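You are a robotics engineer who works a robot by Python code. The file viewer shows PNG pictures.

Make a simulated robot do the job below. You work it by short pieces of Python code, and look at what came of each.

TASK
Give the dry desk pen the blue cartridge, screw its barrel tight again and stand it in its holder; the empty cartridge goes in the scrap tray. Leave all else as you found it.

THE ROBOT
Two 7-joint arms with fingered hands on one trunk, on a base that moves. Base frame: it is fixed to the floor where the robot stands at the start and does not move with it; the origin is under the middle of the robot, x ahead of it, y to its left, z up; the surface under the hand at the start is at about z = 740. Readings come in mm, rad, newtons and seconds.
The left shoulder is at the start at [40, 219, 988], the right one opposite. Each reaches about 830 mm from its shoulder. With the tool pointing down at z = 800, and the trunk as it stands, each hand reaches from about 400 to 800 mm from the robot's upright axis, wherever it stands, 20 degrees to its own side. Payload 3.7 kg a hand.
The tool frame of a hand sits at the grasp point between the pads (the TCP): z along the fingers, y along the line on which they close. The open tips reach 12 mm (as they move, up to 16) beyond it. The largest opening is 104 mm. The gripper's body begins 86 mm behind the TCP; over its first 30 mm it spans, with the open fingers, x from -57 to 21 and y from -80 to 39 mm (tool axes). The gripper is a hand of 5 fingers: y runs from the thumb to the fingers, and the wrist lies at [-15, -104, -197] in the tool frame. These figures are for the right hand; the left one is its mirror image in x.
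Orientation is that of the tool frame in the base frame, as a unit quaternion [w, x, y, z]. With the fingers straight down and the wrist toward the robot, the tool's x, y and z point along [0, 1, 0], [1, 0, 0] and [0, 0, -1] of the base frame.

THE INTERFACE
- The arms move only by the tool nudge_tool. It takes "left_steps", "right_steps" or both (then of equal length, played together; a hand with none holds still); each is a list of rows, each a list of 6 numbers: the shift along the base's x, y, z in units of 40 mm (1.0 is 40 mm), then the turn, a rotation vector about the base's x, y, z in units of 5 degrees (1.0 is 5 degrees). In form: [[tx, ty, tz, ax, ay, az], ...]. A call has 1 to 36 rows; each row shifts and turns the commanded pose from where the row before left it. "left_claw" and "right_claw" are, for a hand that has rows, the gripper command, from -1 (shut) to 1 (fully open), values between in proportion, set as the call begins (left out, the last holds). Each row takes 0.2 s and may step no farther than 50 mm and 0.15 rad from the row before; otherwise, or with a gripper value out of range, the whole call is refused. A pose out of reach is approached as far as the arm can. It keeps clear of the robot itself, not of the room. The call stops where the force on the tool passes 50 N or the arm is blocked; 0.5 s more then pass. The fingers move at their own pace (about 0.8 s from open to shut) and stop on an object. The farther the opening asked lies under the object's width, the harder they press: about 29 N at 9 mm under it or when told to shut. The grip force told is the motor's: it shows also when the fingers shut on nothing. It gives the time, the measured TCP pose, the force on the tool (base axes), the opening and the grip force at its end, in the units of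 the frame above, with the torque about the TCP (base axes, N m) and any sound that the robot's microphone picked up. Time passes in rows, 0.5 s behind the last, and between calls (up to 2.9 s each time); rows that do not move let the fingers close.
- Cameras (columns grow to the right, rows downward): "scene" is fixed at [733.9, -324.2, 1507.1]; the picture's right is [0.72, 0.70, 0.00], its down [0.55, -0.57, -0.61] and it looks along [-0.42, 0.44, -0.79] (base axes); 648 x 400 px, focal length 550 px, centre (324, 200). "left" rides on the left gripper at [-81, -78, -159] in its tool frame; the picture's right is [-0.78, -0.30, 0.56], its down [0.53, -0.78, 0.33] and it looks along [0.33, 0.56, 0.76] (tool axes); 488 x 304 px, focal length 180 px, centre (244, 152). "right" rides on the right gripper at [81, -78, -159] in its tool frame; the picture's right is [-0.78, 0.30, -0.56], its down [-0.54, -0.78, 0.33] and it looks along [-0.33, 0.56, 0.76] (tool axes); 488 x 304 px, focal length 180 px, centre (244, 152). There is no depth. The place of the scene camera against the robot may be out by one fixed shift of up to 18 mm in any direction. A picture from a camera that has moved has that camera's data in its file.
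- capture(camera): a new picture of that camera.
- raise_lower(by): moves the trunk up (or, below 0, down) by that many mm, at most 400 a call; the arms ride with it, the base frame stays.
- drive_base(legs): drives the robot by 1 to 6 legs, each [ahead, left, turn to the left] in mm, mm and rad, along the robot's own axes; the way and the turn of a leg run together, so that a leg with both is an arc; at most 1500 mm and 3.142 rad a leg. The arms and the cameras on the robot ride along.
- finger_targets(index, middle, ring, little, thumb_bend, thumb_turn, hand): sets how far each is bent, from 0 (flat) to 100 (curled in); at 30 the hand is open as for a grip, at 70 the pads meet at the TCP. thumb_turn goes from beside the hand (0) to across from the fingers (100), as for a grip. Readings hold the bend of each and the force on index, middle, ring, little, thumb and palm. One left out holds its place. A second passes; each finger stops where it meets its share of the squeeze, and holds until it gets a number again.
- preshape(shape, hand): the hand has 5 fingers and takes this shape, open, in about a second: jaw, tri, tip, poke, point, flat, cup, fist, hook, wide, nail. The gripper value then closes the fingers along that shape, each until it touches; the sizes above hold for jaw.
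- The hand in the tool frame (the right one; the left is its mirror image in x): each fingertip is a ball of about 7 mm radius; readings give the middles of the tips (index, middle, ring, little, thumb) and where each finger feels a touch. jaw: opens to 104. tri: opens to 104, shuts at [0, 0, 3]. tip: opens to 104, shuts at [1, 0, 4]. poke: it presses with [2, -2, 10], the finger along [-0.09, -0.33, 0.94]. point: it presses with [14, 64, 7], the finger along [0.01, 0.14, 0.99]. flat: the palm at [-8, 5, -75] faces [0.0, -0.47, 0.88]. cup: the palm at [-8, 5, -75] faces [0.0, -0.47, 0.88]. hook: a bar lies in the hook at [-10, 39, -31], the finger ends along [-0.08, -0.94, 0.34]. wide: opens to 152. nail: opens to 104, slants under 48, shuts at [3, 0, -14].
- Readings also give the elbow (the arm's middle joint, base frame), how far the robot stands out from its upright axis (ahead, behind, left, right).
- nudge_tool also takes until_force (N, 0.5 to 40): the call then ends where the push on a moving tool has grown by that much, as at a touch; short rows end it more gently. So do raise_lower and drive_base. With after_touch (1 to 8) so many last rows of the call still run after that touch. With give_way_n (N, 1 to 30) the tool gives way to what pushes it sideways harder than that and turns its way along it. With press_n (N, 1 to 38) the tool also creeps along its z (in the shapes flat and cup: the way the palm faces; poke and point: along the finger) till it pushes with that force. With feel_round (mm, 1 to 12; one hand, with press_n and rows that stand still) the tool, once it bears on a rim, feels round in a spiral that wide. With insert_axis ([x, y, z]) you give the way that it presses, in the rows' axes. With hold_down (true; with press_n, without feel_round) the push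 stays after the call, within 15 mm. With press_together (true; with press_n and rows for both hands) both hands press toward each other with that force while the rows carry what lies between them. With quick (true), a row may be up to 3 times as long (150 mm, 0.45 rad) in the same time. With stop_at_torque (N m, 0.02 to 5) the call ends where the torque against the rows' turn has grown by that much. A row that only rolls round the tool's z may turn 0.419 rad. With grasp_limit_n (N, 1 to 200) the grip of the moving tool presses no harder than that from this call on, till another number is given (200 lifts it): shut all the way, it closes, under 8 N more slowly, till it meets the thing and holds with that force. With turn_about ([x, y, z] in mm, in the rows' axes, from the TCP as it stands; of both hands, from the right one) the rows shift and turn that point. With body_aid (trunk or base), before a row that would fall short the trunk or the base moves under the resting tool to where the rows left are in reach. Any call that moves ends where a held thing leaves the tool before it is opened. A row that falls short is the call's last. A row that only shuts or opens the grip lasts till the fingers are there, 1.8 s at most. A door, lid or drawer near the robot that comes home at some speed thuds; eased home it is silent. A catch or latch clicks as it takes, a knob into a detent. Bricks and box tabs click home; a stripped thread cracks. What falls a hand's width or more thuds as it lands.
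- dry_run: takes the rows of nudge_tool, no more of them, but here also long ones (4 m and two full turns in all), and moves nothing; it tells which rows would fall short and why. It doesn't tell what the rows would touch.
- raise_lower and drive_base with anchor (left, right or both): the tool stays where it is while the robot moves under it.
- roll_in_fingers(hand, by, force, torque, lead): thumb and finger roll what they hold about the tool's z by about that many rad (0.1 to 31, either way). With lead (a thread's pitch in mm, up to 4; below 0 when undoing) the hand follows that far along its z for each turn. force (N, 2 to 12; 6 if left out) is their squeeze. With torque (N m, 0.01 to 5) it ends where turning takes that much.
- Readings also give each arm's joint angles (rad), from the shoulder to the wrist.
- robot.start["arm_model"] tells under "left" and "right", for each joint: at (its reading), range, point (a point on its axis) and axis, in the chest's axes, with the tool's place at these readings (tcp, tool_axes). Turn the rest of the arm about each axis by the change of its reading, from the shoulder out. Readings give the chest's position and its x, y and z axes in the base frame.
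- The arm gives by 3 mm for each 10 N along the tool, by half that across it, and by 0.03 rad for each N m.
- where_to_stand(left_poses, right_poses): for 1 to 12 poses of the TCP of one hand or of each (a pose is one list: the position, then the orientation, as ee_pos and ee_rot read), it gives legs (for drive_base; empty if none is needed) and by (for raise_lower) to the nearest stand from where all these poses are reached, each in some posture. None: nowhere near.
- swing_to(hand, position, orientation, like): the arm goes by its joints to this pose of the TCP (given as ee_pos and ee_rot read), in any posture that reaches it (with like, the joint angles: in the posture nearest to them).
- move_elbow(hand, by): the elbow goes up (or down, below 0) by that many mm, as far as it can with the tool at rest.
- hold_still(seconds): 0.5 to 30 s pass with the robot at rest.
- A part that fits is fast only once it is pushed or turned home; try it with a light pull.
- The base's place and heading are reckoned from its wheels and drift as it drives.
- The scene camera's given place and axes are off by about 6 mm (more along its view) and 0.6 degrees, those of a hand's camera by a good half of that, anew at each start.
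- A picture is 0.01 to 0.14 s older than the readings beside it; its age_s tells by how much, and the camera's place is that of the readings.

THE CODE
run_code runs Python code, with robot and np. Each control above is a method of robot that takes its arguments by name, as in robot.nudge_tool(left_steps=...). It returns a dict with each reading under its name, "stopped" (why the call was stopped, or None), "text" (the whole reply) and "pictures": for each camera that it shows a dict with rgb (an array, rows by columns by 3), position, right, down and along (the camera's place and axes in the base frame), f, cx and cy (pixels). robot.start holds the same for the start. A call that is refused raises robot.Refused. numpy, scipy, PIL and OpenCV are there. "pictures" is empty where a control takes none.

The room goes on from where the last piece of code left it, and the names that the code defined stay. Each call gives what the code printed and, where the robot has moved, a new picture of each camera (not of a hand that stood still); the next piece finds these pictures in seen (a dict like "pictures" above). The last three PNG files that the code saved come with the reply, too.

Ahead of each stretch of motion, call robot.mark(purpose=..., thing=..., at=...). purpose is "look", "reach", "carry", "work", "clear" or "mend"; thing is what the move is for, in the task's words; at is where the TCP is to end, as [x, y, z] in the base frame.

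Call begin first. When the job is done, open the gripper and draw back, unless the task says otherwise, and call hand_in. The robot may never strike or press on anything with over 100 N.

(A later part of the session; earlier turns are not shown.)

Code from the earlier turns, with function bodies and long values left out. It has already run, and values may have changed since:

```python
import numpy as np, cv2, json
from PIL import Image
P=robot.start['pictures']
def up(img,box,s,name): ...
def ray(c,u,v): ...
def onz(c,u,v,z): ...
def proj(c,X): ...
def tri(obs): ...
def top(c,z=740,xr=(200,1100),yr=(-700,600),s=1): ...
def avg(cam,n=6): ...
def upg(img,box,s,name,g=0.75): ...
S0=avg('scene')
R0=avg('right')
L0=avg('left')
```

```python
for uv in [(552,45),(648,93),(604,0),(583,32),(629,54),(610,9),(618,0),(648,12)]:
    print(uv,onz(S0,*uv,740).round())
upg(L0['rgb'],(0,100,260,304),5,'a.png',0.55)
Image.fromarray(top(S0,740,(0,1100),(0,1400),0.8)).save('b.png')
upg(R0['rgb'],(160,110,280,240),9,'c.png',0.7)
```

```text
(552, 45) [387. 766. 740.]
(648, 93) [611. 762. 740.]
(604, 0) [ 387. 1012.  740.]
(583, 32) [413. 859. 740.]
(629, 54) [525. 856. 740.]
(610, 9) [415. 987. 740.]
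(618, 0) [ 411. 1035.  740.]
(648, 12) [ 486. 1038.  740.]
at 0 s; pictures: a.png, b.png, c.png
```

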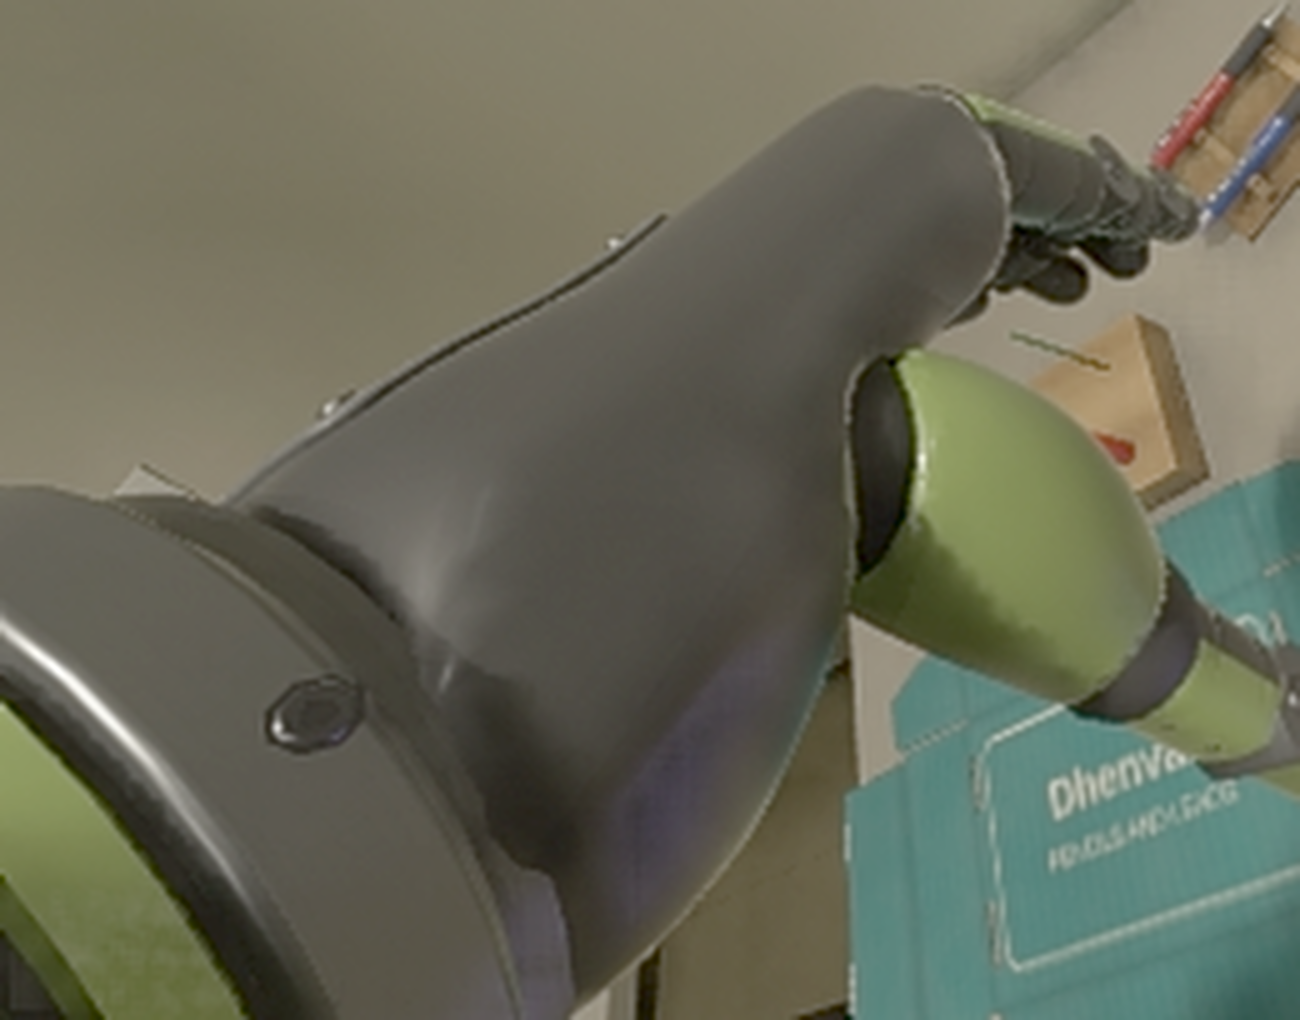

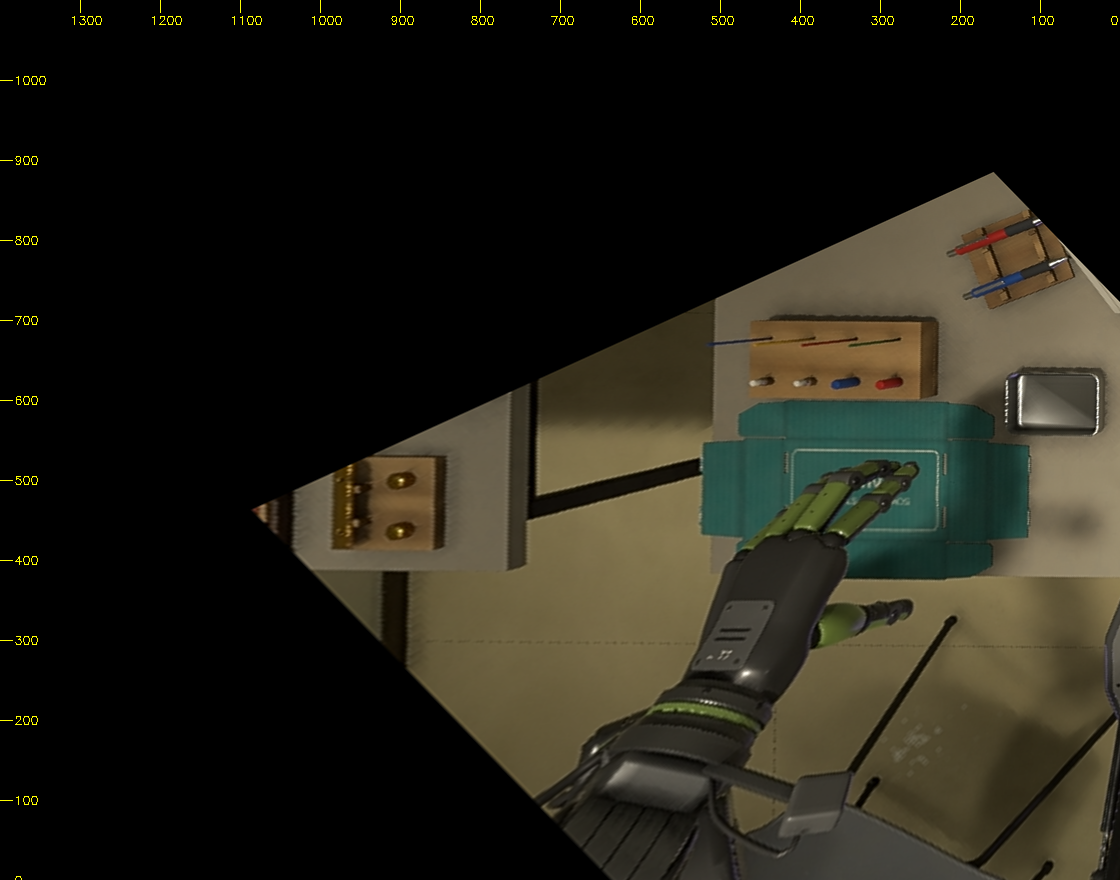

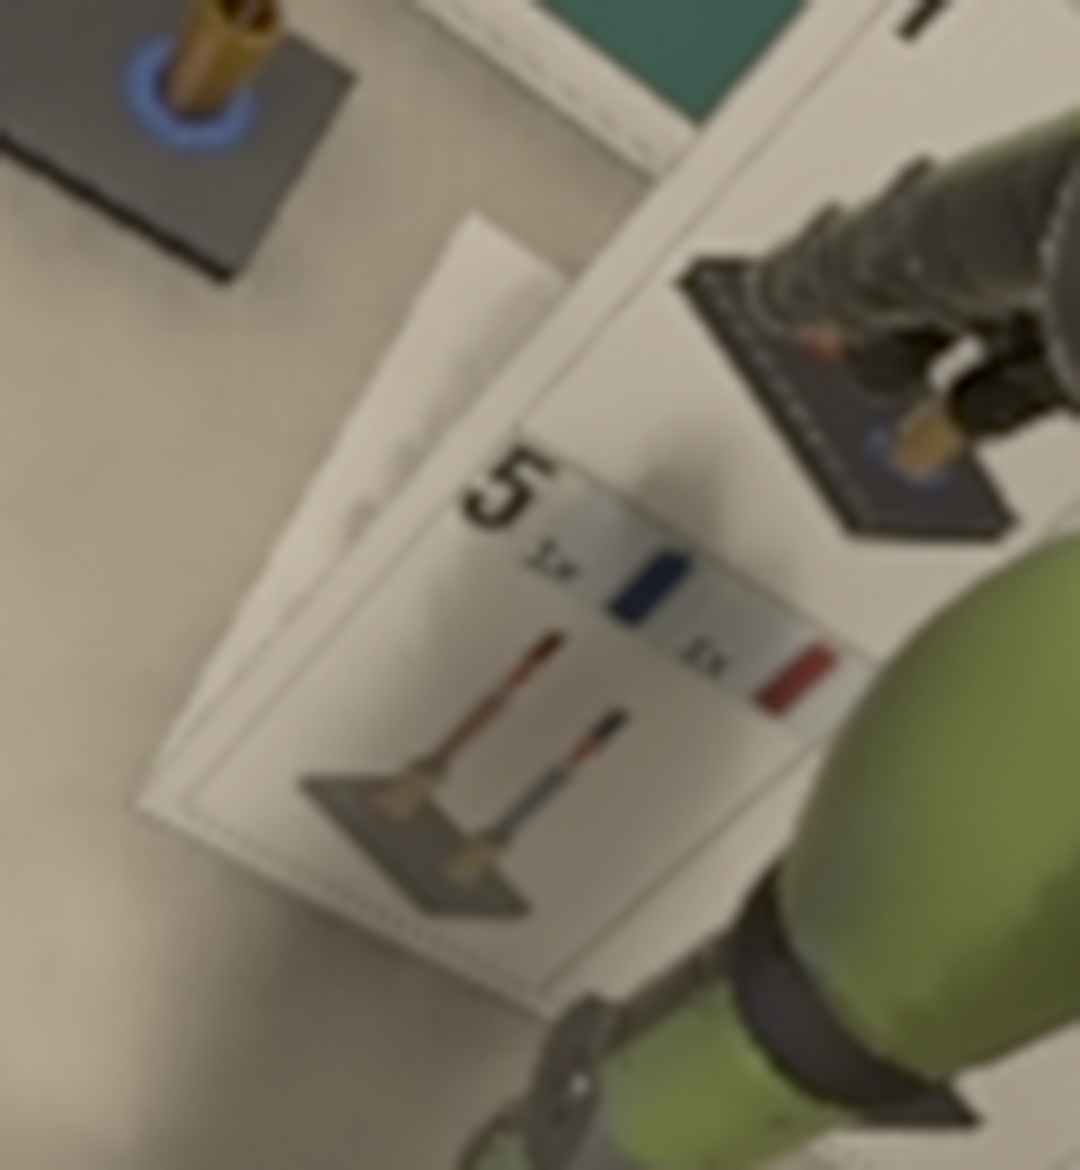

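```python
from scipy.spatial.transform import Rotation as Rot, Slerp
def q2R(q): return Rot.from_quat([q[1],q[2],q[3],q[0]]).as_matrix()
def R2q(R):
    q=Rot.from_matrix(R).as_quat(); return [q[3],q[0],q[1],q[2]]
def rv(ax,deg): 
    a={'x':[1,0,0],'y':[0,1,0],'z':[0,0,1]}[ax] if isinstance(ax,str) else ax
    a=np.array(a,float); return Rot.from_rotvec(a/np.linalg.norm(a)*np.radians(deg)).as_matrix()
RD=np.array([[0,1,0],[1,0,0],[0,0,-1.]]).T
ST={'r':robot.start}
def pose(h):
    r=ST['r']; return np.array(r[h+'_ee_pos'],float),q2R(r[h+'_ee_rot'])
CAMT={}
for h in ['left','right']:
    p,R=pose(h);c=P[h]
    CAMT[h]=dict(position=R.T@(c['position']-p),right=R.T@c['right'],down=R.T@c['down'],along=R.T@c['along'])
    print(h,{k:v.round(3) for k,v in CAMT[h].items()})
def camat(h,p,R):
    t=CAMT[h]; return dict(position=np.array(p)+R@t['position'],right=R@t['right'],down=R@t['down'],along=R@t['along'],f=179.8,cx=244.,cy=152.)
mask=np.zeros((304,488),np.uint8)
cv2.fillPoly(mask,[np.array([(0,195),(48,198),(120,145),(175,115),(200,118),(242,140),(230,158),(195,168),(235,215),(278,250),(268,265),(170,228),(160,260),(115,304),(0,304)])],1)
pts=np.array([(387,766,740),(900,766,740),(387,1300,740),(900,1300,740),(650,1000,740),(950,520,740),(750,520,740),(950,200,740)])
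for p,yaw,pit in [((532,103,960),60,0),((532,200,990),60,0),((520,250,1000),70,0),((520,250,1000),40,-25),((520,250,1000),50,-30),((520,250,1000),0,-30),((520,250,1000),20,0),((520,250,1000),35,0)]:
    R=rv('z',yaw)@rv('y',pit)@RD
    uv=proj(camat('left',p,R),pts)
    print(p,yaw,pit,[(int(u),int(v),'X' if not(0<=u<488 and 0<=v<304) else ('H' if mask[int(v),int(u)] else '')) for u,v in uv])
```

```text
left {'position': array([ -80.976,  -77.524, -158.605]), 'right': array([-0.777, -0.295,  0.556]), 'down': array([ 0.533, -0.778,  0.333]), 'along': array([0.334, 0.555, 0.762])}
right {'position': array([  81.725,  -79.225, -159.073]), 'right': array([-0.776,  0.296, -0.557]), 'down': array([-0.535, -0.777,  0.332]), 'along': array([-0.335,  0.555,  0.761])}
(532, 103, 960) 60 0 [(157, 143, 'H'), (219, 43, ''), (129, 111, ''), (171, 41, ''), (169, 83, ''), (265, 31, ''), (235, 81, ''), (365, 28, '')]
(532, 200, 990) 60 0 [(172, 154, 'H'), (236, 49, ''), (138, 118, ''), (182, 46, ''), (181, 90, ''), (291, 38, ''), (259, 91, ''), (416, 38, '')]
(520, 250, 1000) 70 0 [(190, 137, 'H'), (272, 30, ''), (159, 93, ''), (211, 19, ''), (206, 69, ''), (340, 25, ''), (293, 83, ''), (507, 45, 'X')]
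(520, 250, 1000) 40 -25 [(185, 240, ''), (249, 137, ''), (153, 210, 'H'), (202, 145, 'H'), (199, 177, 'H'), (296, 120, ''), (275, 161, ''), (404, 97, '')]
(520, 250, 1000) 50 -30 [(201, 225, 'H'), (275, 132, ''), (179, 192, 'H'), (229, 136, 'H'), (222, 166, ''), (325, 119, ''), (297, 161, ''), (461, 103, '')]
(520, 250, 1000) 0 -30 [(121, 438, 'X'), (192, 218, 'H'), (20, 438, 'X'), (124, 259, 'H'), (129, 302, ''), (235, 184, ''), (231, 226, 'H'), (303, 142, '')]
(520, 250, 1000) 20 0 [(159, 262, ''), (179, 128, 'H'), (93, 254, 'H'), (121, 155, 'H'), (139, 191, 'H'), (222, 98, ''), (220, 144, 'H'), (305, 57, '')]
(520, 250, 1000) 35 0 [(163, 218, 'H'), (200, 97, ''), (110, 195, 'H'), (143, 112, ''), (154, 150, 'H'), (248, 74, ''), (237, 123, ''), (348, 44, '')]
at 0 s; pictures: none, as the robot has not moved
```

```python
def rows_between(p0,R0,p1,R1,n=None,vmax=35,wmax=0.11,ease=True):
    d=np.array(p1,float)-p0; w=Rot.from_matrix(R1@R0.T).as_rotvec()
    if n is None:
        n=int(np.ceil(max(np.linalg.norm(d)/vmax,np.linalg.norm(w)/wmax,1)))
        if ease and n>2: n+=2
    wt=np.ones(n)
    if ease and n>4: wt[[0,-1]]=0.35; wt[[1,-2]]=0.75
    wt/=wt.sum()
    return [list(d*k/40)+list(np.degrees(w*k)/5) for k in wt]
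def show(r,hs=('left','right')):
    ST['r']=r
    print('t',r.get('time_s'),'stopped',r['stopped'])
    for h in hs:
        print(h,'pos',r[h+'_ee_pos'],'rot',r[h+'_ee_rot'],'F',r[h+'_contact_force'],'T',r[h+'_torque'],'gap',r[h+'_finger_gap'],'gf',r[h+'_finger_force'],'ff',r[h+'_finger forces'])
    extra=[k for k in r if k not in robot.start]
    for k in extra: print('  ',k,r[k])
p,R=pose('left')
rows=rows_between(p,R,(540,260,1000),rv('z',65)@RD)
d=robot.dry_run(left_steps=rows);print(d['text'])
```

```text
every row is in reach
left fingertips at the last pose, as now bent (base frame): [[569.0, 312.0, 998.0], [554.0, 320.0, 997.0], [539.0, 328.0, 1001.0], [524.0, 332.0, 1020.0], [514.0, 208.0, 999.0]]
at 0 s; pictures: scene
```

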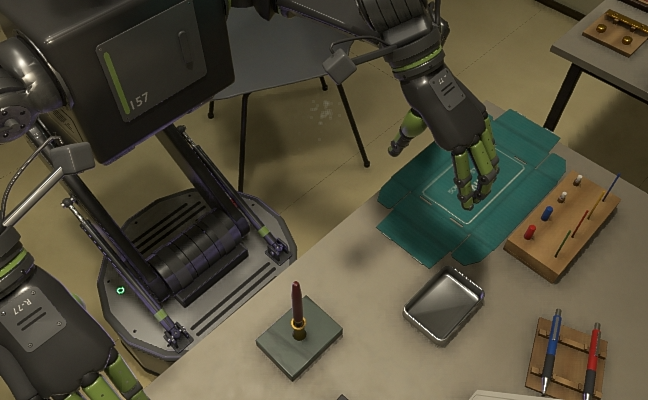

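```python
robot.mark(purpose='look',thing='blue cartridge',at=[540,260,1000])
r=robot.nudge_tool(left_steps=rows);show(r,['left'])
print(r['left_joint angles'],r['left_elbow'],r['pictures'].keys())
L1=avg('left',4);S1=avg('scene',3)
upg(L1['rgb'],(0,0,488,304),3.2,'a.png')
Image.fromarray(top(L1,740,(200,1200),(0,1500),0.9)).save('b.png')
```

```text
t 3.8 stopped None
left pos [539.0, 260.8, 1001.5] rot [0.0, 0.217, 0.976, 0.002] F [0.4, 0.2, -0.2] T [-0.01, -0.03, 0.0] gap 103.5 gf 0.0 ff [0.0, 0.1, 0.0, 0.1, 0.0, 0.1]
   left joints allow a turn about the tool's z of [2.967, -0.873]
[2.087, 0.578, -1.677, 1.417, 1.316, -2.016, 1.768] [280.2, 373.9, 1119.4] dict_keys([])
at 4 s; pictures: scene, left, a.png, b.png
```

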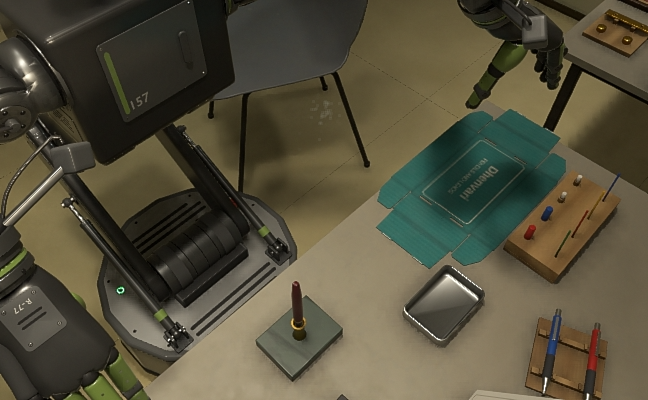

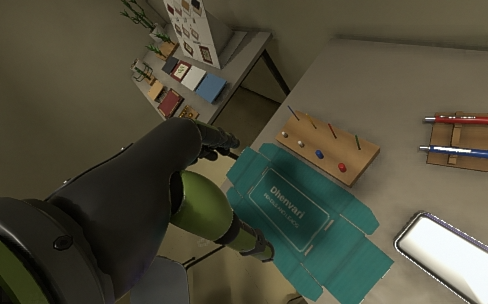

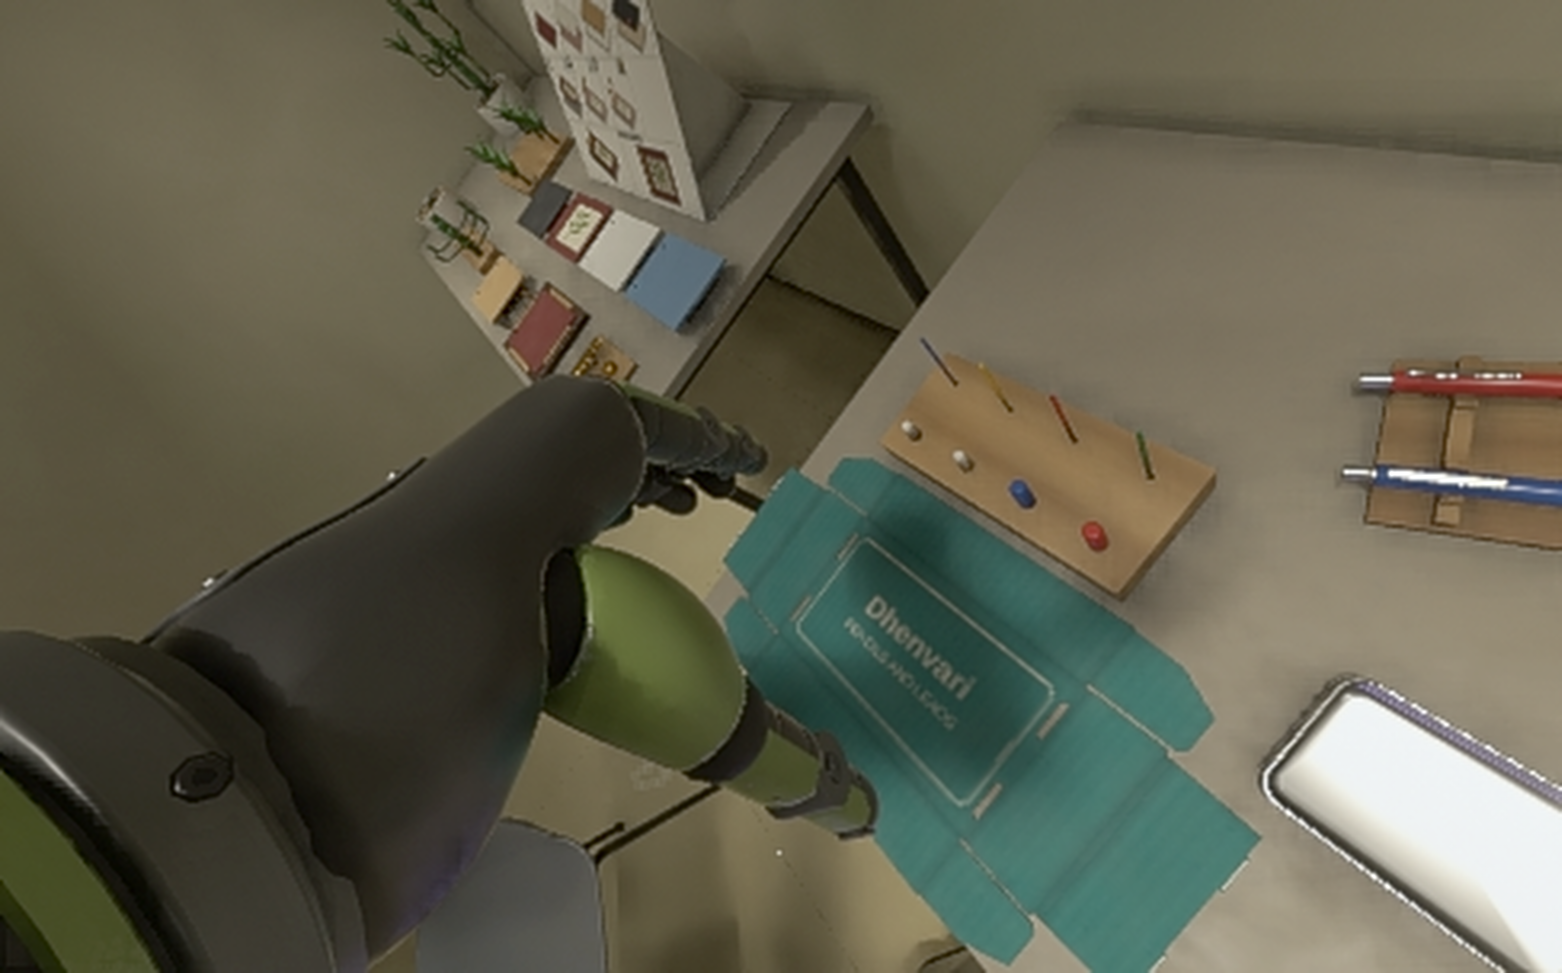

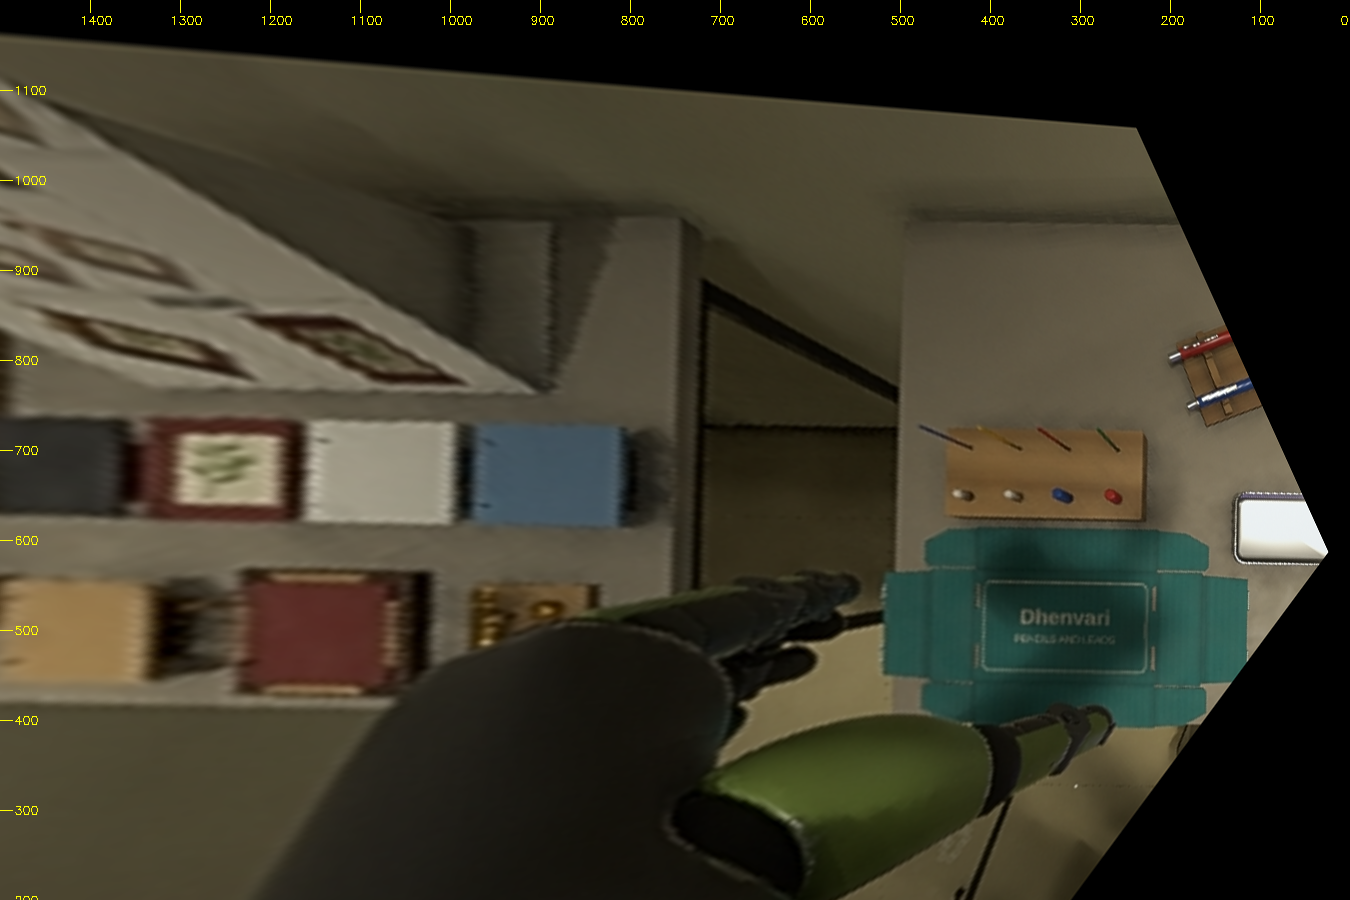

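```python
p,R=pose('right')
rows=rows_between(p,R,(560,-300,1085),rv('z',-60)@RD)
d=robot.dry_run(right_steps=rows);print(d['text'])
if 'every row' in d['text']:
    robot.mark(purpose='look',thing='blue cartridge',at=[560,-300,1085])
    r=robot.nudge_tool(right_steps=rows);show(r,['right'])
    R1=avg('right',4)
    upg(R1['rgb'],(0,0,488,304),3.2,'a.png')
    Image.fromarray(top(R1,740,(200,1200),(-1500,100),0.9)).save('b.png')
```

```text
right hand would fall short: row 11, 12 (row 11: joint 2, 6 at its end (1 is at the shoulder); short by 6.0 mm and 0.035 rad; another posture of the arm reaches the last pose; with body_aid the robot looks for a place from which the rows are in reach)
right fingertips at the last pose, as now bent (base frame): [[593.0, -346.0, 1084.0], [579.0, -356.0, 1083.0], [564.0, -364.0, 1087.0], [550.0, -370.0, 1106.0], [529.0, -248.0, 1085.0]]
at 4 s; pictures: scene
```

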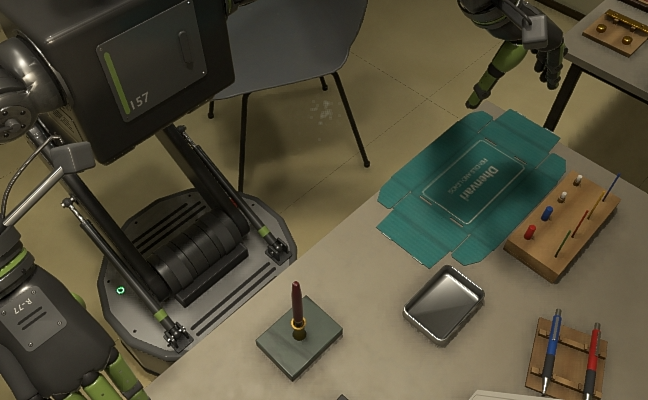

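```python
p,R=pose('right')
tgt=(590,-290,1080)
rows=rows_between(p,R,tgt,rv('y',-12)@rv('z',-55)@RD)
d=robot.dry_run(right_steps=rows);print(d['text'])
if 'every row' in d['text']:
    robot.mark(purpose='look',thing='blue cartridge',at=list(tgt))
    r=robot.nudge_tool(right_steps=rows);show(r,['right'])
    print(r['right_joint angles'],r['right_elbow'])
    R1=avg('right',4)
    upg(R1['rgb'],(0,0,488,304),3.2,'a.png')
    Image.fromarray(top(R1,740,(200,1200),(-1500,100),0.9)).save('b.png')
```

```text
every row is in reach
right fingertips at the last pose, as now bent (base frame): [[627.0, -333.0, 1087.0], [614.0, -344.0, 1083.0], [600.0, -353.0, 1084.0], [583.0, -360.0, 1100.0], [557.0, -241.0, 1073.0]]
t 7.0 stopped None
right pos [588.5, -288.3, 1081.6] rot [0.035, 0.948, 0.299, 0.099] F [-0.9, 0.4, 0.1] T [0.0, 0.02, 0.0] gap 103.6 gf 0.0 ff [0.0, 0.0, 0.1, 0.0, 0.0, 0.0]
   right joints allow a turn about the tool's z of [0.0, -2.094]
[-0.904, 2.557, 1.384, 1.278, 1.251, -1.758, 1.522] [259.0, -377.6, 1155.4]
at 7 s; pictures: scene, right, a.png, b.png
```

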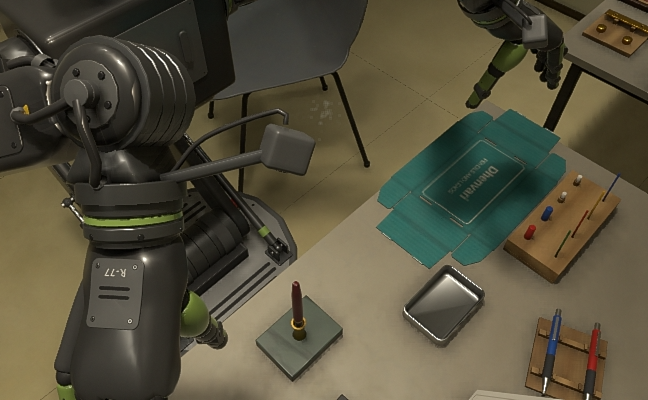

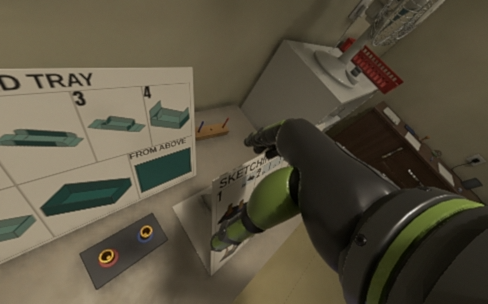

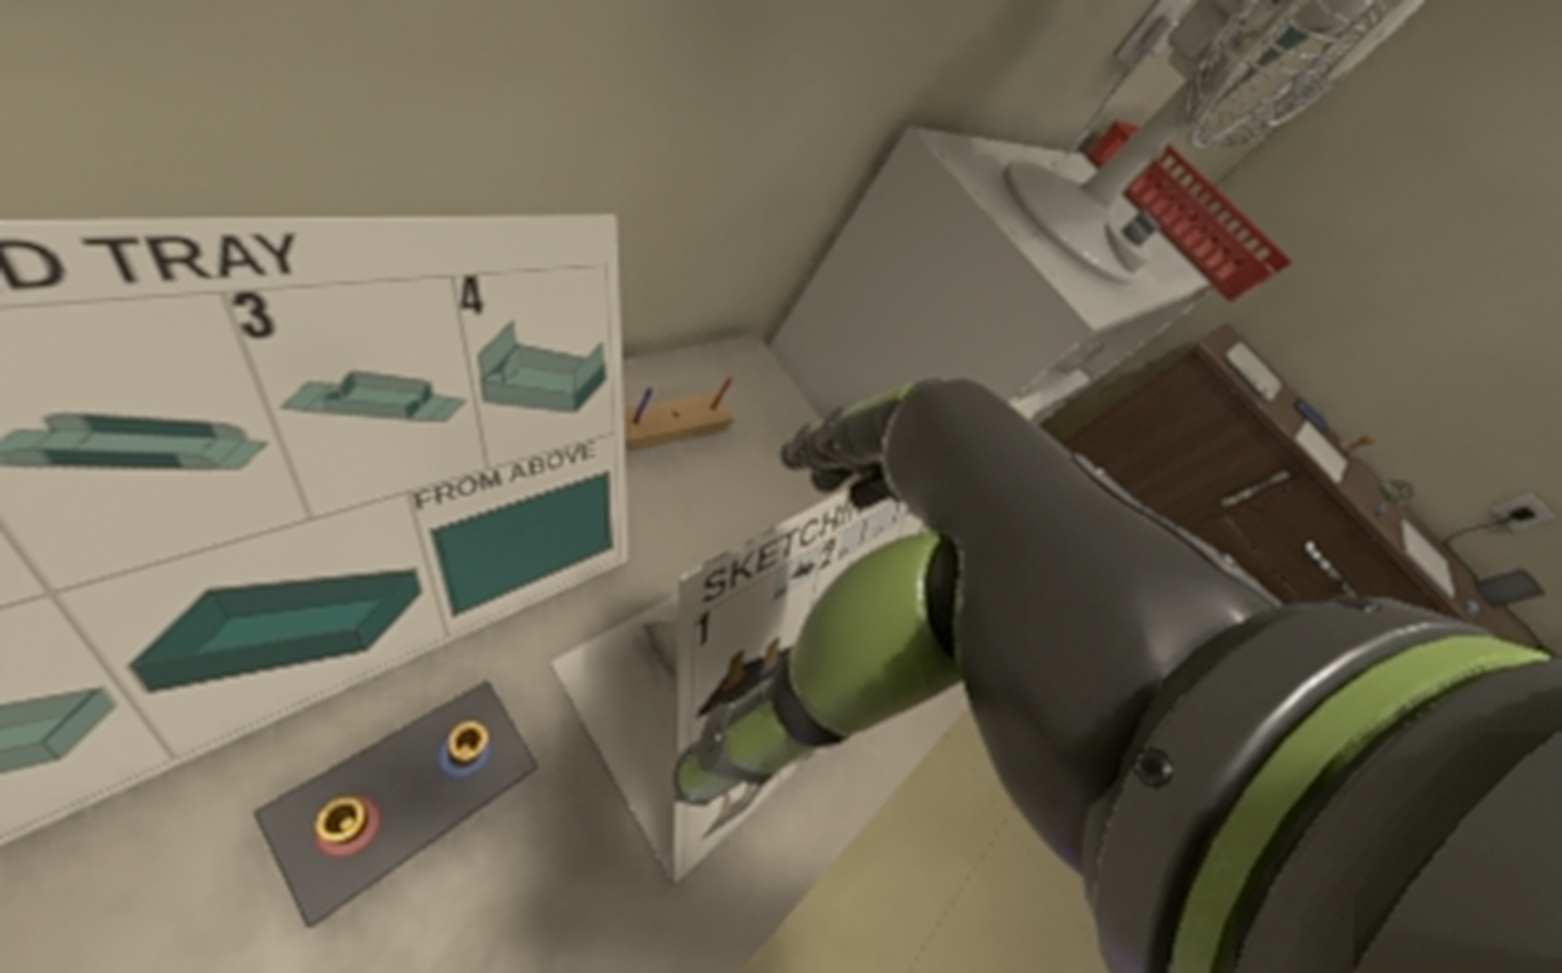

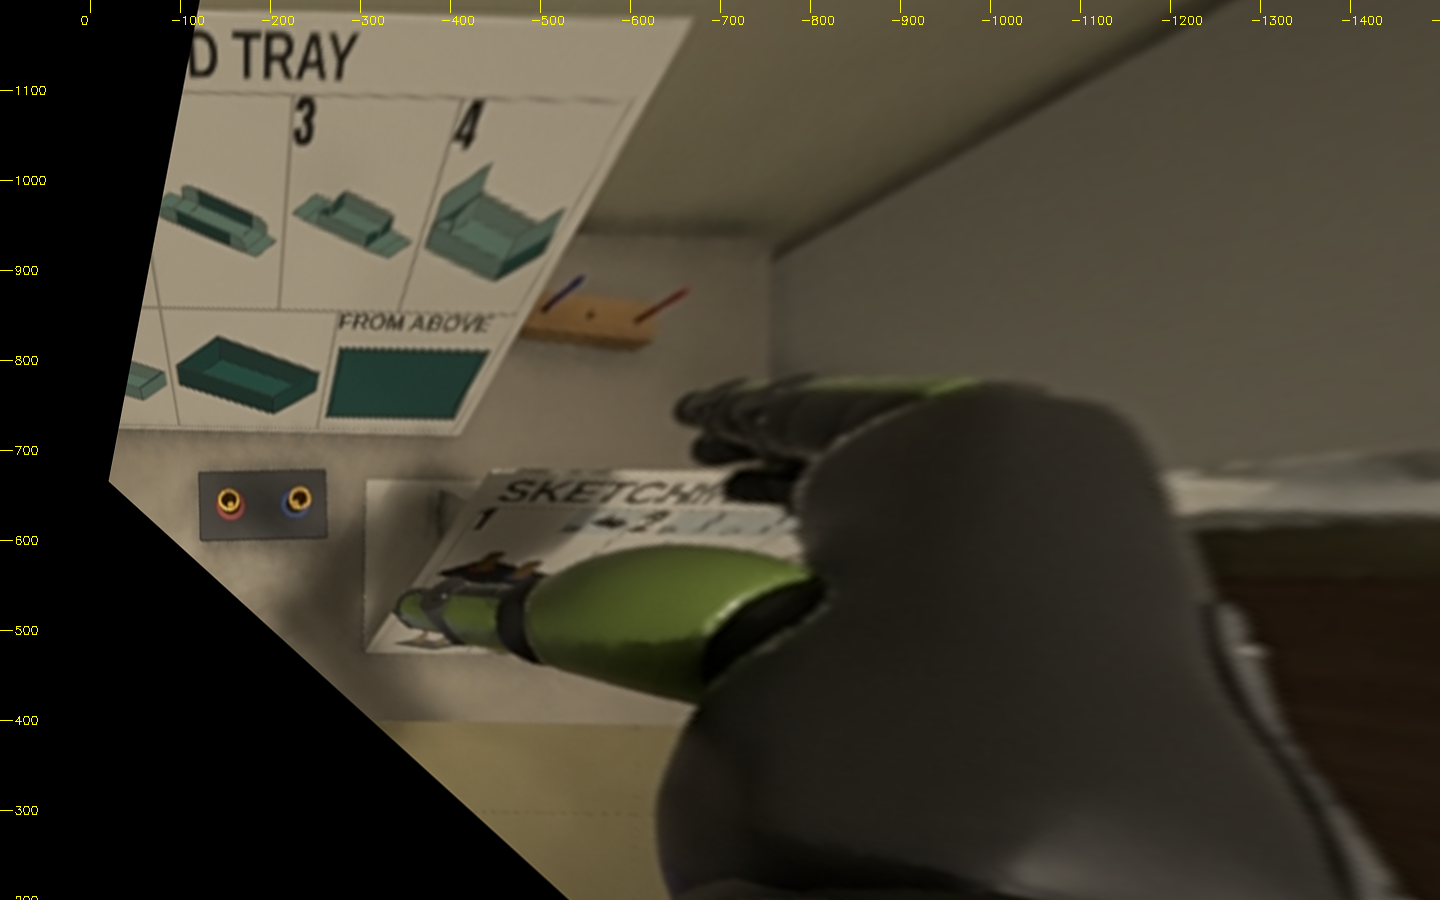

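```python
k=1/3.2
print('sk top-left',tri([(R0,890*k,255*k),(R1,680*k,575*k)]))
print('sk bot-left',tri([(R0,562*k,637*k),(R1,677*k,882*k)]))
print('sk foot back-left',tri([(R0,683*k,428*k),(R1,552*k,663*k)]))
print('sk bot-right',onz(R0,990*k,856*k,740))
print('carton top-right',tri([(R0,1053*k,168*k),(R1,616*k,214*k)]))
print('carton bot-right',onz(R1,628*k,562*k,740),'bot-left',onz(L0,968*k,366*k,740))
print('cab top back-left',tri([(R0,1352*k,393*k),(R1,910*k,127*k)]))
print('desk far right',onz(R1,765*k,342*k,740),onz(R0,998*k,960*k,740))
print('sleeve red',tri([(R0,498*k,289*k),(R1,340*k,820*k),(L0,1326*k,222*k)]))
print('sleeve blue',tri([(R0,597*k,353*k),(R1,468*k,740*k),(L0,1495*k,110*k)]))
print('pencil stand corners',tri([(R0,405*k,338*k),(R1,308*k,925*k),(L0,1296*k,365*k)]),tri([(R0,472*k,268*k),(R1,256*k,812*k),(L0,1196*k,290*k)]))
upg(R1['rgb'],(185,100,245,150),16,'a.png')
for z in (100,200,250): print(z,[onz(S0,u*.4,v*.4,z).round() for u,v in [(740,620),(680,520),(600,480),(440,900),(330,860),(245,720)]])
```

```text
sk top-left (array([ 628.04376773, -307.01101136,  997.61795037]), [array([0.5, 0.1]), array([-0.4,  0.3])])
sk bot-left (array([ 475.14822356, -304.77464889,  739.84121253]), [array([0.9, 0.2]), array([-0.5,  0.7])])
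sk foot back-left (array([ 666.66448073, -307.58576848,  738.15613917]), [array([-0., -0.]), array([ 0., -0.])])
sk bot-right [ 469.27582162 -726.10583825  740.        ]
carton top-right (array([ 866.3902206 , -411.08469473, 1000.58494243]), [array([0.8, 0.1]), array([-0.8,  0.4])])
carton bot-right [ 715.38629847 -409.03703287  740.        ] bot-left [723.66170874   9.28279927 740.        ]
cab top back-left (array([ 938.00126242, -812.46011461, 1045.64744813]), [array([0., 0.]), array([-0.,  0.])])
desk far right [ 919.06904232 -758.5350288   740.        ] [ 398.83171119 -746.51382318  740.        ]
sleeve red (array([ 632.57130221, -155.75245466,  801.49190574]), [array([2. , 0.1]), array([0.7, 2.2]), array([-2.7,  0.5])])
sleeve blue (array([ 634.2391684 , -224.81715412,  803.29595777]), [array([1.8, 0. ]), array([0.6, 2. ]), array([-3.8,  0.9])])
pencil stand corners (array([ 597.40314369, -123.07820231,  747.47002901]), [array([ 1.9, -0.1]), array([0.8, 2. ]), array([-2.2,  0.3])]) (array([ 671.01563541, -120.89260788,  748.36995272]), [array([0.9, 0.7]), array([-0.2,  1.6]), array([-1.4, -0.5])])
100 [array([ 50., 258., 100.]), array([-113.,  309.,  100.]), array([-235.,  280.,  100.]), array([  74., -205.,  100.]), array([ -47., -261.,  100.]), array([-260., -233.,  100.])]
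200 [array([ 99., 216., 200.]), array([-53., 264., 200.]), array([-167.,  237.,  200.]), array([ 121., -214.,  200.]), array([   9., -265.,  200.]), array([-189., -239.,  200.])]
250 [array([123., 196., 250.]), array([-22., 242., 250.]), array([-132.,  216.,  250.]), array([ 144., -218.,  250.]), array([  37., -268.,  250.]), array([-154., -243.,  250.])]
at 7 s; pictures: a.png
```

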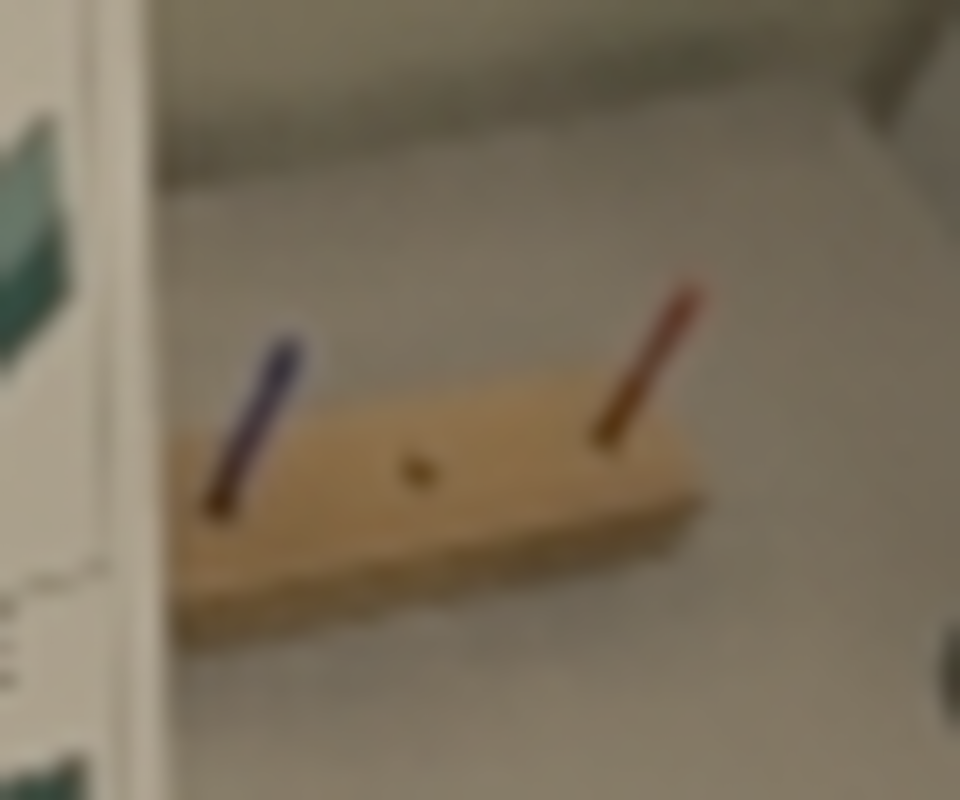

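```python
from scipy.optimize import least_squares
AM=robot.start['arm_model']
def fk(h,q,full=False):
    m=AM[h];R=np.eye(3);t=np.zeros(3);pts=[];axs=[]
    for i in range(7):
        pnt=R@np.array(m['point'][i])+t; ax=R@np.array(m['axis'][i]); ax/=np.linalg.norm(ax)
        pts.append(pnt);axs.append(ax)
        Ri=Rot.from_rotvec(ax*(q[i]-m['at'][i])).as_matrix()
        R=Ri@R; t=Ri@(t-pnt)+pnt
    p=R@np.array(m['tcp'])+t; Rt=R@np.array(m['tool_axes']).T
    return (p,Rt,np.array(pts),np.array(axs)) if full else (p,Rt)
r=ST['r']
for h in ['left','right']:
    C=np.array(r['chest axes']).T;c0=np.array(r['chest position'])
    p,Rt,pts,axs=fk(h,r[h+'_joint angles'],True)
    print(h,C@p+c0,r[h+'_ee_pos'],np.degrees(Rot.from_matrix(C@Rt@q2R(r[h+'_ee_rot']).T).as_rotvec()))
    print((pts@C.T+c0).round())
    print('tool frame pts',((pts-p)@Rt).round(), (axs[-1]@Rt).round(3))
print(r['chest position'],r['trunk travel left (down, up)'],r['stands out'])
zc=758
for nm,u,v in [('blue foot',185+218/16,100+503/16),('hole',185+418/16,100+470/16),('red foot',185+605/16,100+438/16),('corner FR',185+705/16,100+495/16)]:
    print(nm,onz(R1,u,v,zc).round())
b=onz(R1,185+218/16,100+503/16,zc)
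for hgt in (30,40,50,60): print(hgt,(proj(R1,b+[0,0,hgt])-[185,100])*16)
w=robot.where_to_stand(right_poses=[[835,-488,800]+R2q(RD),[835,-488,1050]+R2q(RD)]);print(w['text'])
```

```text
left [ 537.42803795  262.3637109  1002.07888269] [538.5, 261.1, 1001.4] [ 0.03283591 -0.15629048 -0.02854423]
[[  41.  151.  988.]
 [  41.  220.  988.]
 [ 110.  272. 1027.]
 [ 282.  377. 1122.]
 [ 354.  321. 1152.]
 [ 479.  173. 1199.]
 [ 493.  203. 1155.]]
tool frame pts [[ 402. -311.   12.]
 [ 431. -249.   12.]
 [ 391. -172.  -27.]
 [ 280.   -4. -120.]
 [ 191.  -24. -150.]
 [  15. -104. -197.]
 [  15.  -71. -153.]] [-0.    -0.602 -0.799]
right [ 588.4329343  -287.39372215 1083.81948228] [588.5, -288.3, 1081.6] [ 0.02302871 -0.07106427  0.03658086]
[[  41. -150.  988.]
 [  41. -219.  988.]
 [ 103. -271. 1037.]
 [ 260. -377. 1156.]
 [ 336. -334. 1195.]
 [ 476. -209. 1261.]
 [ 504. -237. 1222.]]
tool frame pts [[-376. -431.  -23.]
 [-415. -375.  -22.]
 [-387. -291.  -57.]
 [-303. -102. -139.]
 [-210.  -90. -162.]
 [ -15. -104. -197.]
 [ -15.  -71. -153.]] [0.    0.602 0.799]
[2.3, -0.6, 987.6] [-225.0, 246.0] [639.0, 427.0, 446.0, 450.0]
blue foot [ 848. -493.  758.]
hole [ 841. -542.  758.]
red foot [ 835. -593.  758.]
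corner FR [ 813. -608.  758.]
30 [256.6902938  416.33855591]
40 [270.28186036 385.95793697]
50 [284.21743893 354.80836339]
60 [298.51025771 322.86026683]
legs: [[300.0, -150.0, 0.0]]
by: 0.0
at 7 s; pictures: scene
```

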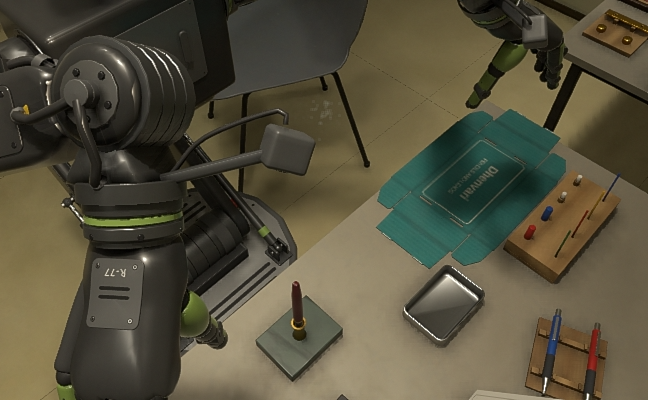

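```python
def ik(h,p,R,q0,c0=(2.3,-0.6,987.6),head=0,wq=0.02):
    C=rv('z',head) if head else np.eye(3)
    pc=C.T@(np.array(p,float)-c0);Rc=C.T@R
    lo,hi=np.array(AM[h]['range']).T
    q=np.clip(np.array(q0,float),lo,hi)
    for it in range(80):
        pp,Rt,pts,axs=fk(h,q,True)
        e=np.r_[(pc-pp)/300,Rot.from_matrix(Rc@Rt.T).as_rotvec()]
        if np.linalg.norm(e)<1e-4: break
        J=np.vstack([np.cross(axs,pp-pts).T/300,axs.T])
        free=np.ones(7,bool)
        for k_ in range(3):
            Jf=J*free
            dq=Jf.T@np.linalg.solve(Jf@Jf.T+1e-4*np.eye(6),e)
            bad=((q<=lo+1e-6)&(dq<0))|((q>=hi-1e-6)&(dq>0))
            if not bad.any(): break
            free&=~bad
        n=np.abs(dq).max()
        if n>0.3: dq*=0.3/n
        q=np.clip(q+dq,lo,hi)
    return q,np.linalg.norm(e),pts@C.T+c0
def margin(h,q):
    lo,hi=np.array(AM[h]['range']).T; return np.minimum(q-lo,hi-q).min()
def selfmotion(h,p,R,q0,c0,head=0,step=0.15,n=25):
    q,e,pts=ik(h,p,R,q0,c0,head)
    if e>1e-3: return []
    out=[(q,pts)]
    for sg in (1,-1):
        qq=q.copy();prev=None;lst=[]
        for i in range(n):
            pp,Rt,pt,axs=fk(h,qq,True)
            J=np.vstack([np.cross(axs,pp-pt).T/300,axs.T]);nv=np.linalg.svd(J)[2][-1]
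            if prev is None: nv=nv*np.sign(nv[2]+1e-9)*sg
            elif nv@prev<0: nv=-nv
            prev=nv
            q2,e,pts=ik(h,p,R,qq+nv*step,c0,head)
            if e>1e-3 or np.linalg.norm(q2-qq)<step/3: break
            qq=q2;lst.append((qq,pts))
        out=(out+lst) if sg>0 else (lst[::-1]+out)
    return out
def rectd(X,o,a,b):
    X=np.atleast_2d(X)-o
    s=np.clip(X@a/(a@a),0,1);t=np.clip(X@b/(b@b),0,1)
    return np.linalg.norm(X-s[:,None]*a-t[:,None]*b,axis=1)
A_=np.array
OBS={'sk':(A_([473,-305,740.]),A_([0,-421,0.]),A_([153,0,260.])),
     'skback':(A_([665,-360,740.]),A_([0,-320,0.]),A_([-40,0,255.])),
     'ct':(A_([718,10,740.]),A_([0,-421,0.]),A_([150,0,261.])),
     'cab':(A_([400,-790,0.]),A_([550,0,0.]),A_([0,0,1046.])),
     'wall':(A_([945,-1000,0.]),A_([0,2000,0.]),A_([0,0,2000.]))}
def body(h,p,R,pts):
    sx=1 if h=='right' else -1
    S=[]
    for a,b,r0,r1 in [(pts[1],pts[3],65,60),(pts[3],pts[5],55,52)]:
        for t in np.linspace(0,1,9): S.append((*(a+(b-a)*t),r0+(r1-r0)*t))
    for x,y,z,rr in [(-15,-104,-197,58),(-15,-71,-153,48),(-15,-40,-112,42),(-15,-10,-80,42),(-15,20,-55,40),(-15,35,-25,35),(0,-35,-45,25),(0,0,0,22),(81,-78,-165,32),(40,-85,-165,15)]:
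        S.append((*(p+R@A_([sx*x,y,z])),rr))
    return A_(S)
def clear(h,p,R,pts):
    S=body(h,A_(p,float),R,pts)
    return {k:round(float((rectd(S[:,:3],*v)-S[:,3]).min())) for k,v in OBS.items()}
print('cab front-left top',onz(R1,1095*k,330*k,1046))
qR=[-0.185, 2.251, 0.393, 1.908, 1.876, -0.934, 0.646]
pc=A_([848,-493,802.])
for bx,by,hd,dz in [(200,-200,0,150),(200,-200,0,220),(220,-250,0,180),(150,-200,0,220),(180,-150,0,200),(130,-350,30,200),(150,-250,20,200),(170,-200,15,200),(170,-120,15,200)]:
  for yaw in (0,30,60):
    c0=A_([bx,by,987.6+dz]);R=rv('z',yaw)@RD
    sm=selfmotion('right',pc,R,qR,c0,hd,0.25,10)
    if not sm: print(bx,by,hd,dz,yaw,'none');continue
    cl=[min(clear('right',pc,R,pts).values()) for q,pts in sm];i=int(np.argmax([clear('right',pc,R,pts)['sk'] for q,pts in sm]))
    print(bx,by,hd,dz,yaw,clear('right',pc,R,sm[i][1]),sm[i][0].round(2),sm[i][1][3].round(),'range',min(cl),max(cl))
```

```text
cab front-left top [ 638.33979433 -804.71029078 1046.        ]
200 -200 0 150 0 none
200 -200 0 150 30 none
200 -200 0 150 60 none
200 -200 0 220 0 none
200 -200 0 220 30 none
200 -200 0 220 60 none
220 -250 0 180 0 none
220 -250 0 180 30 none
220 -250 0 180 60 none
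150 -200 0 220 0 none
150 -200 0 220 30 none
150 -200 0 220 60 none
180 -150 0 200 0 none
180 -150 0 200 30 none
180 -150 0 200 60 none
130 -350 30 200 0 none
130 -350 30 200 30 none
130 -350 30 200 60 none
150 -250 20 200 0 none
150 -250 20 200 30 none
150 -250 20 200 60 none
170 -200 15 200 0 none
170 -200 15 200 30 none
170 -200 15 200 60 none
170 -120 15 200 0 none
170 -120 15 200 30 none
170 -120 15 200 60 none
at 7 s; pictures: none, as the robot has not moved
```

```python
c0=A_([200,-200,987.6+150])
q,e,pts=ik('right',pc,RD,qR,c0);print(q.round(2),e,pts.round())
print(fk('right',q))
```

```text
[-1.15  2.57  0.39  1.45  1.19 -0.24  1.32] 0.1843511664223187 [[ 239. -350. 1138.]
 [ 239. -418. 1138.]
 [ 312. -470. 1171.]
 [ 493. -584. 1232.]
 [ 568. -573. 1174.]
 [ 699. -523. 1032.]
 [ 734. -522.  989.]]
(array([ 610.12001567, -304.26319547, -298.80291441]), array([[-0.00626474,  0.99934267,  0.03574311],
       [ 0.9998476 ,  0.00567434,  0.01654641],
       [ 0.01633277,  0.03584136, -0.99922591]]))
at 7 s; pictures: none, as the robot has not moved
```

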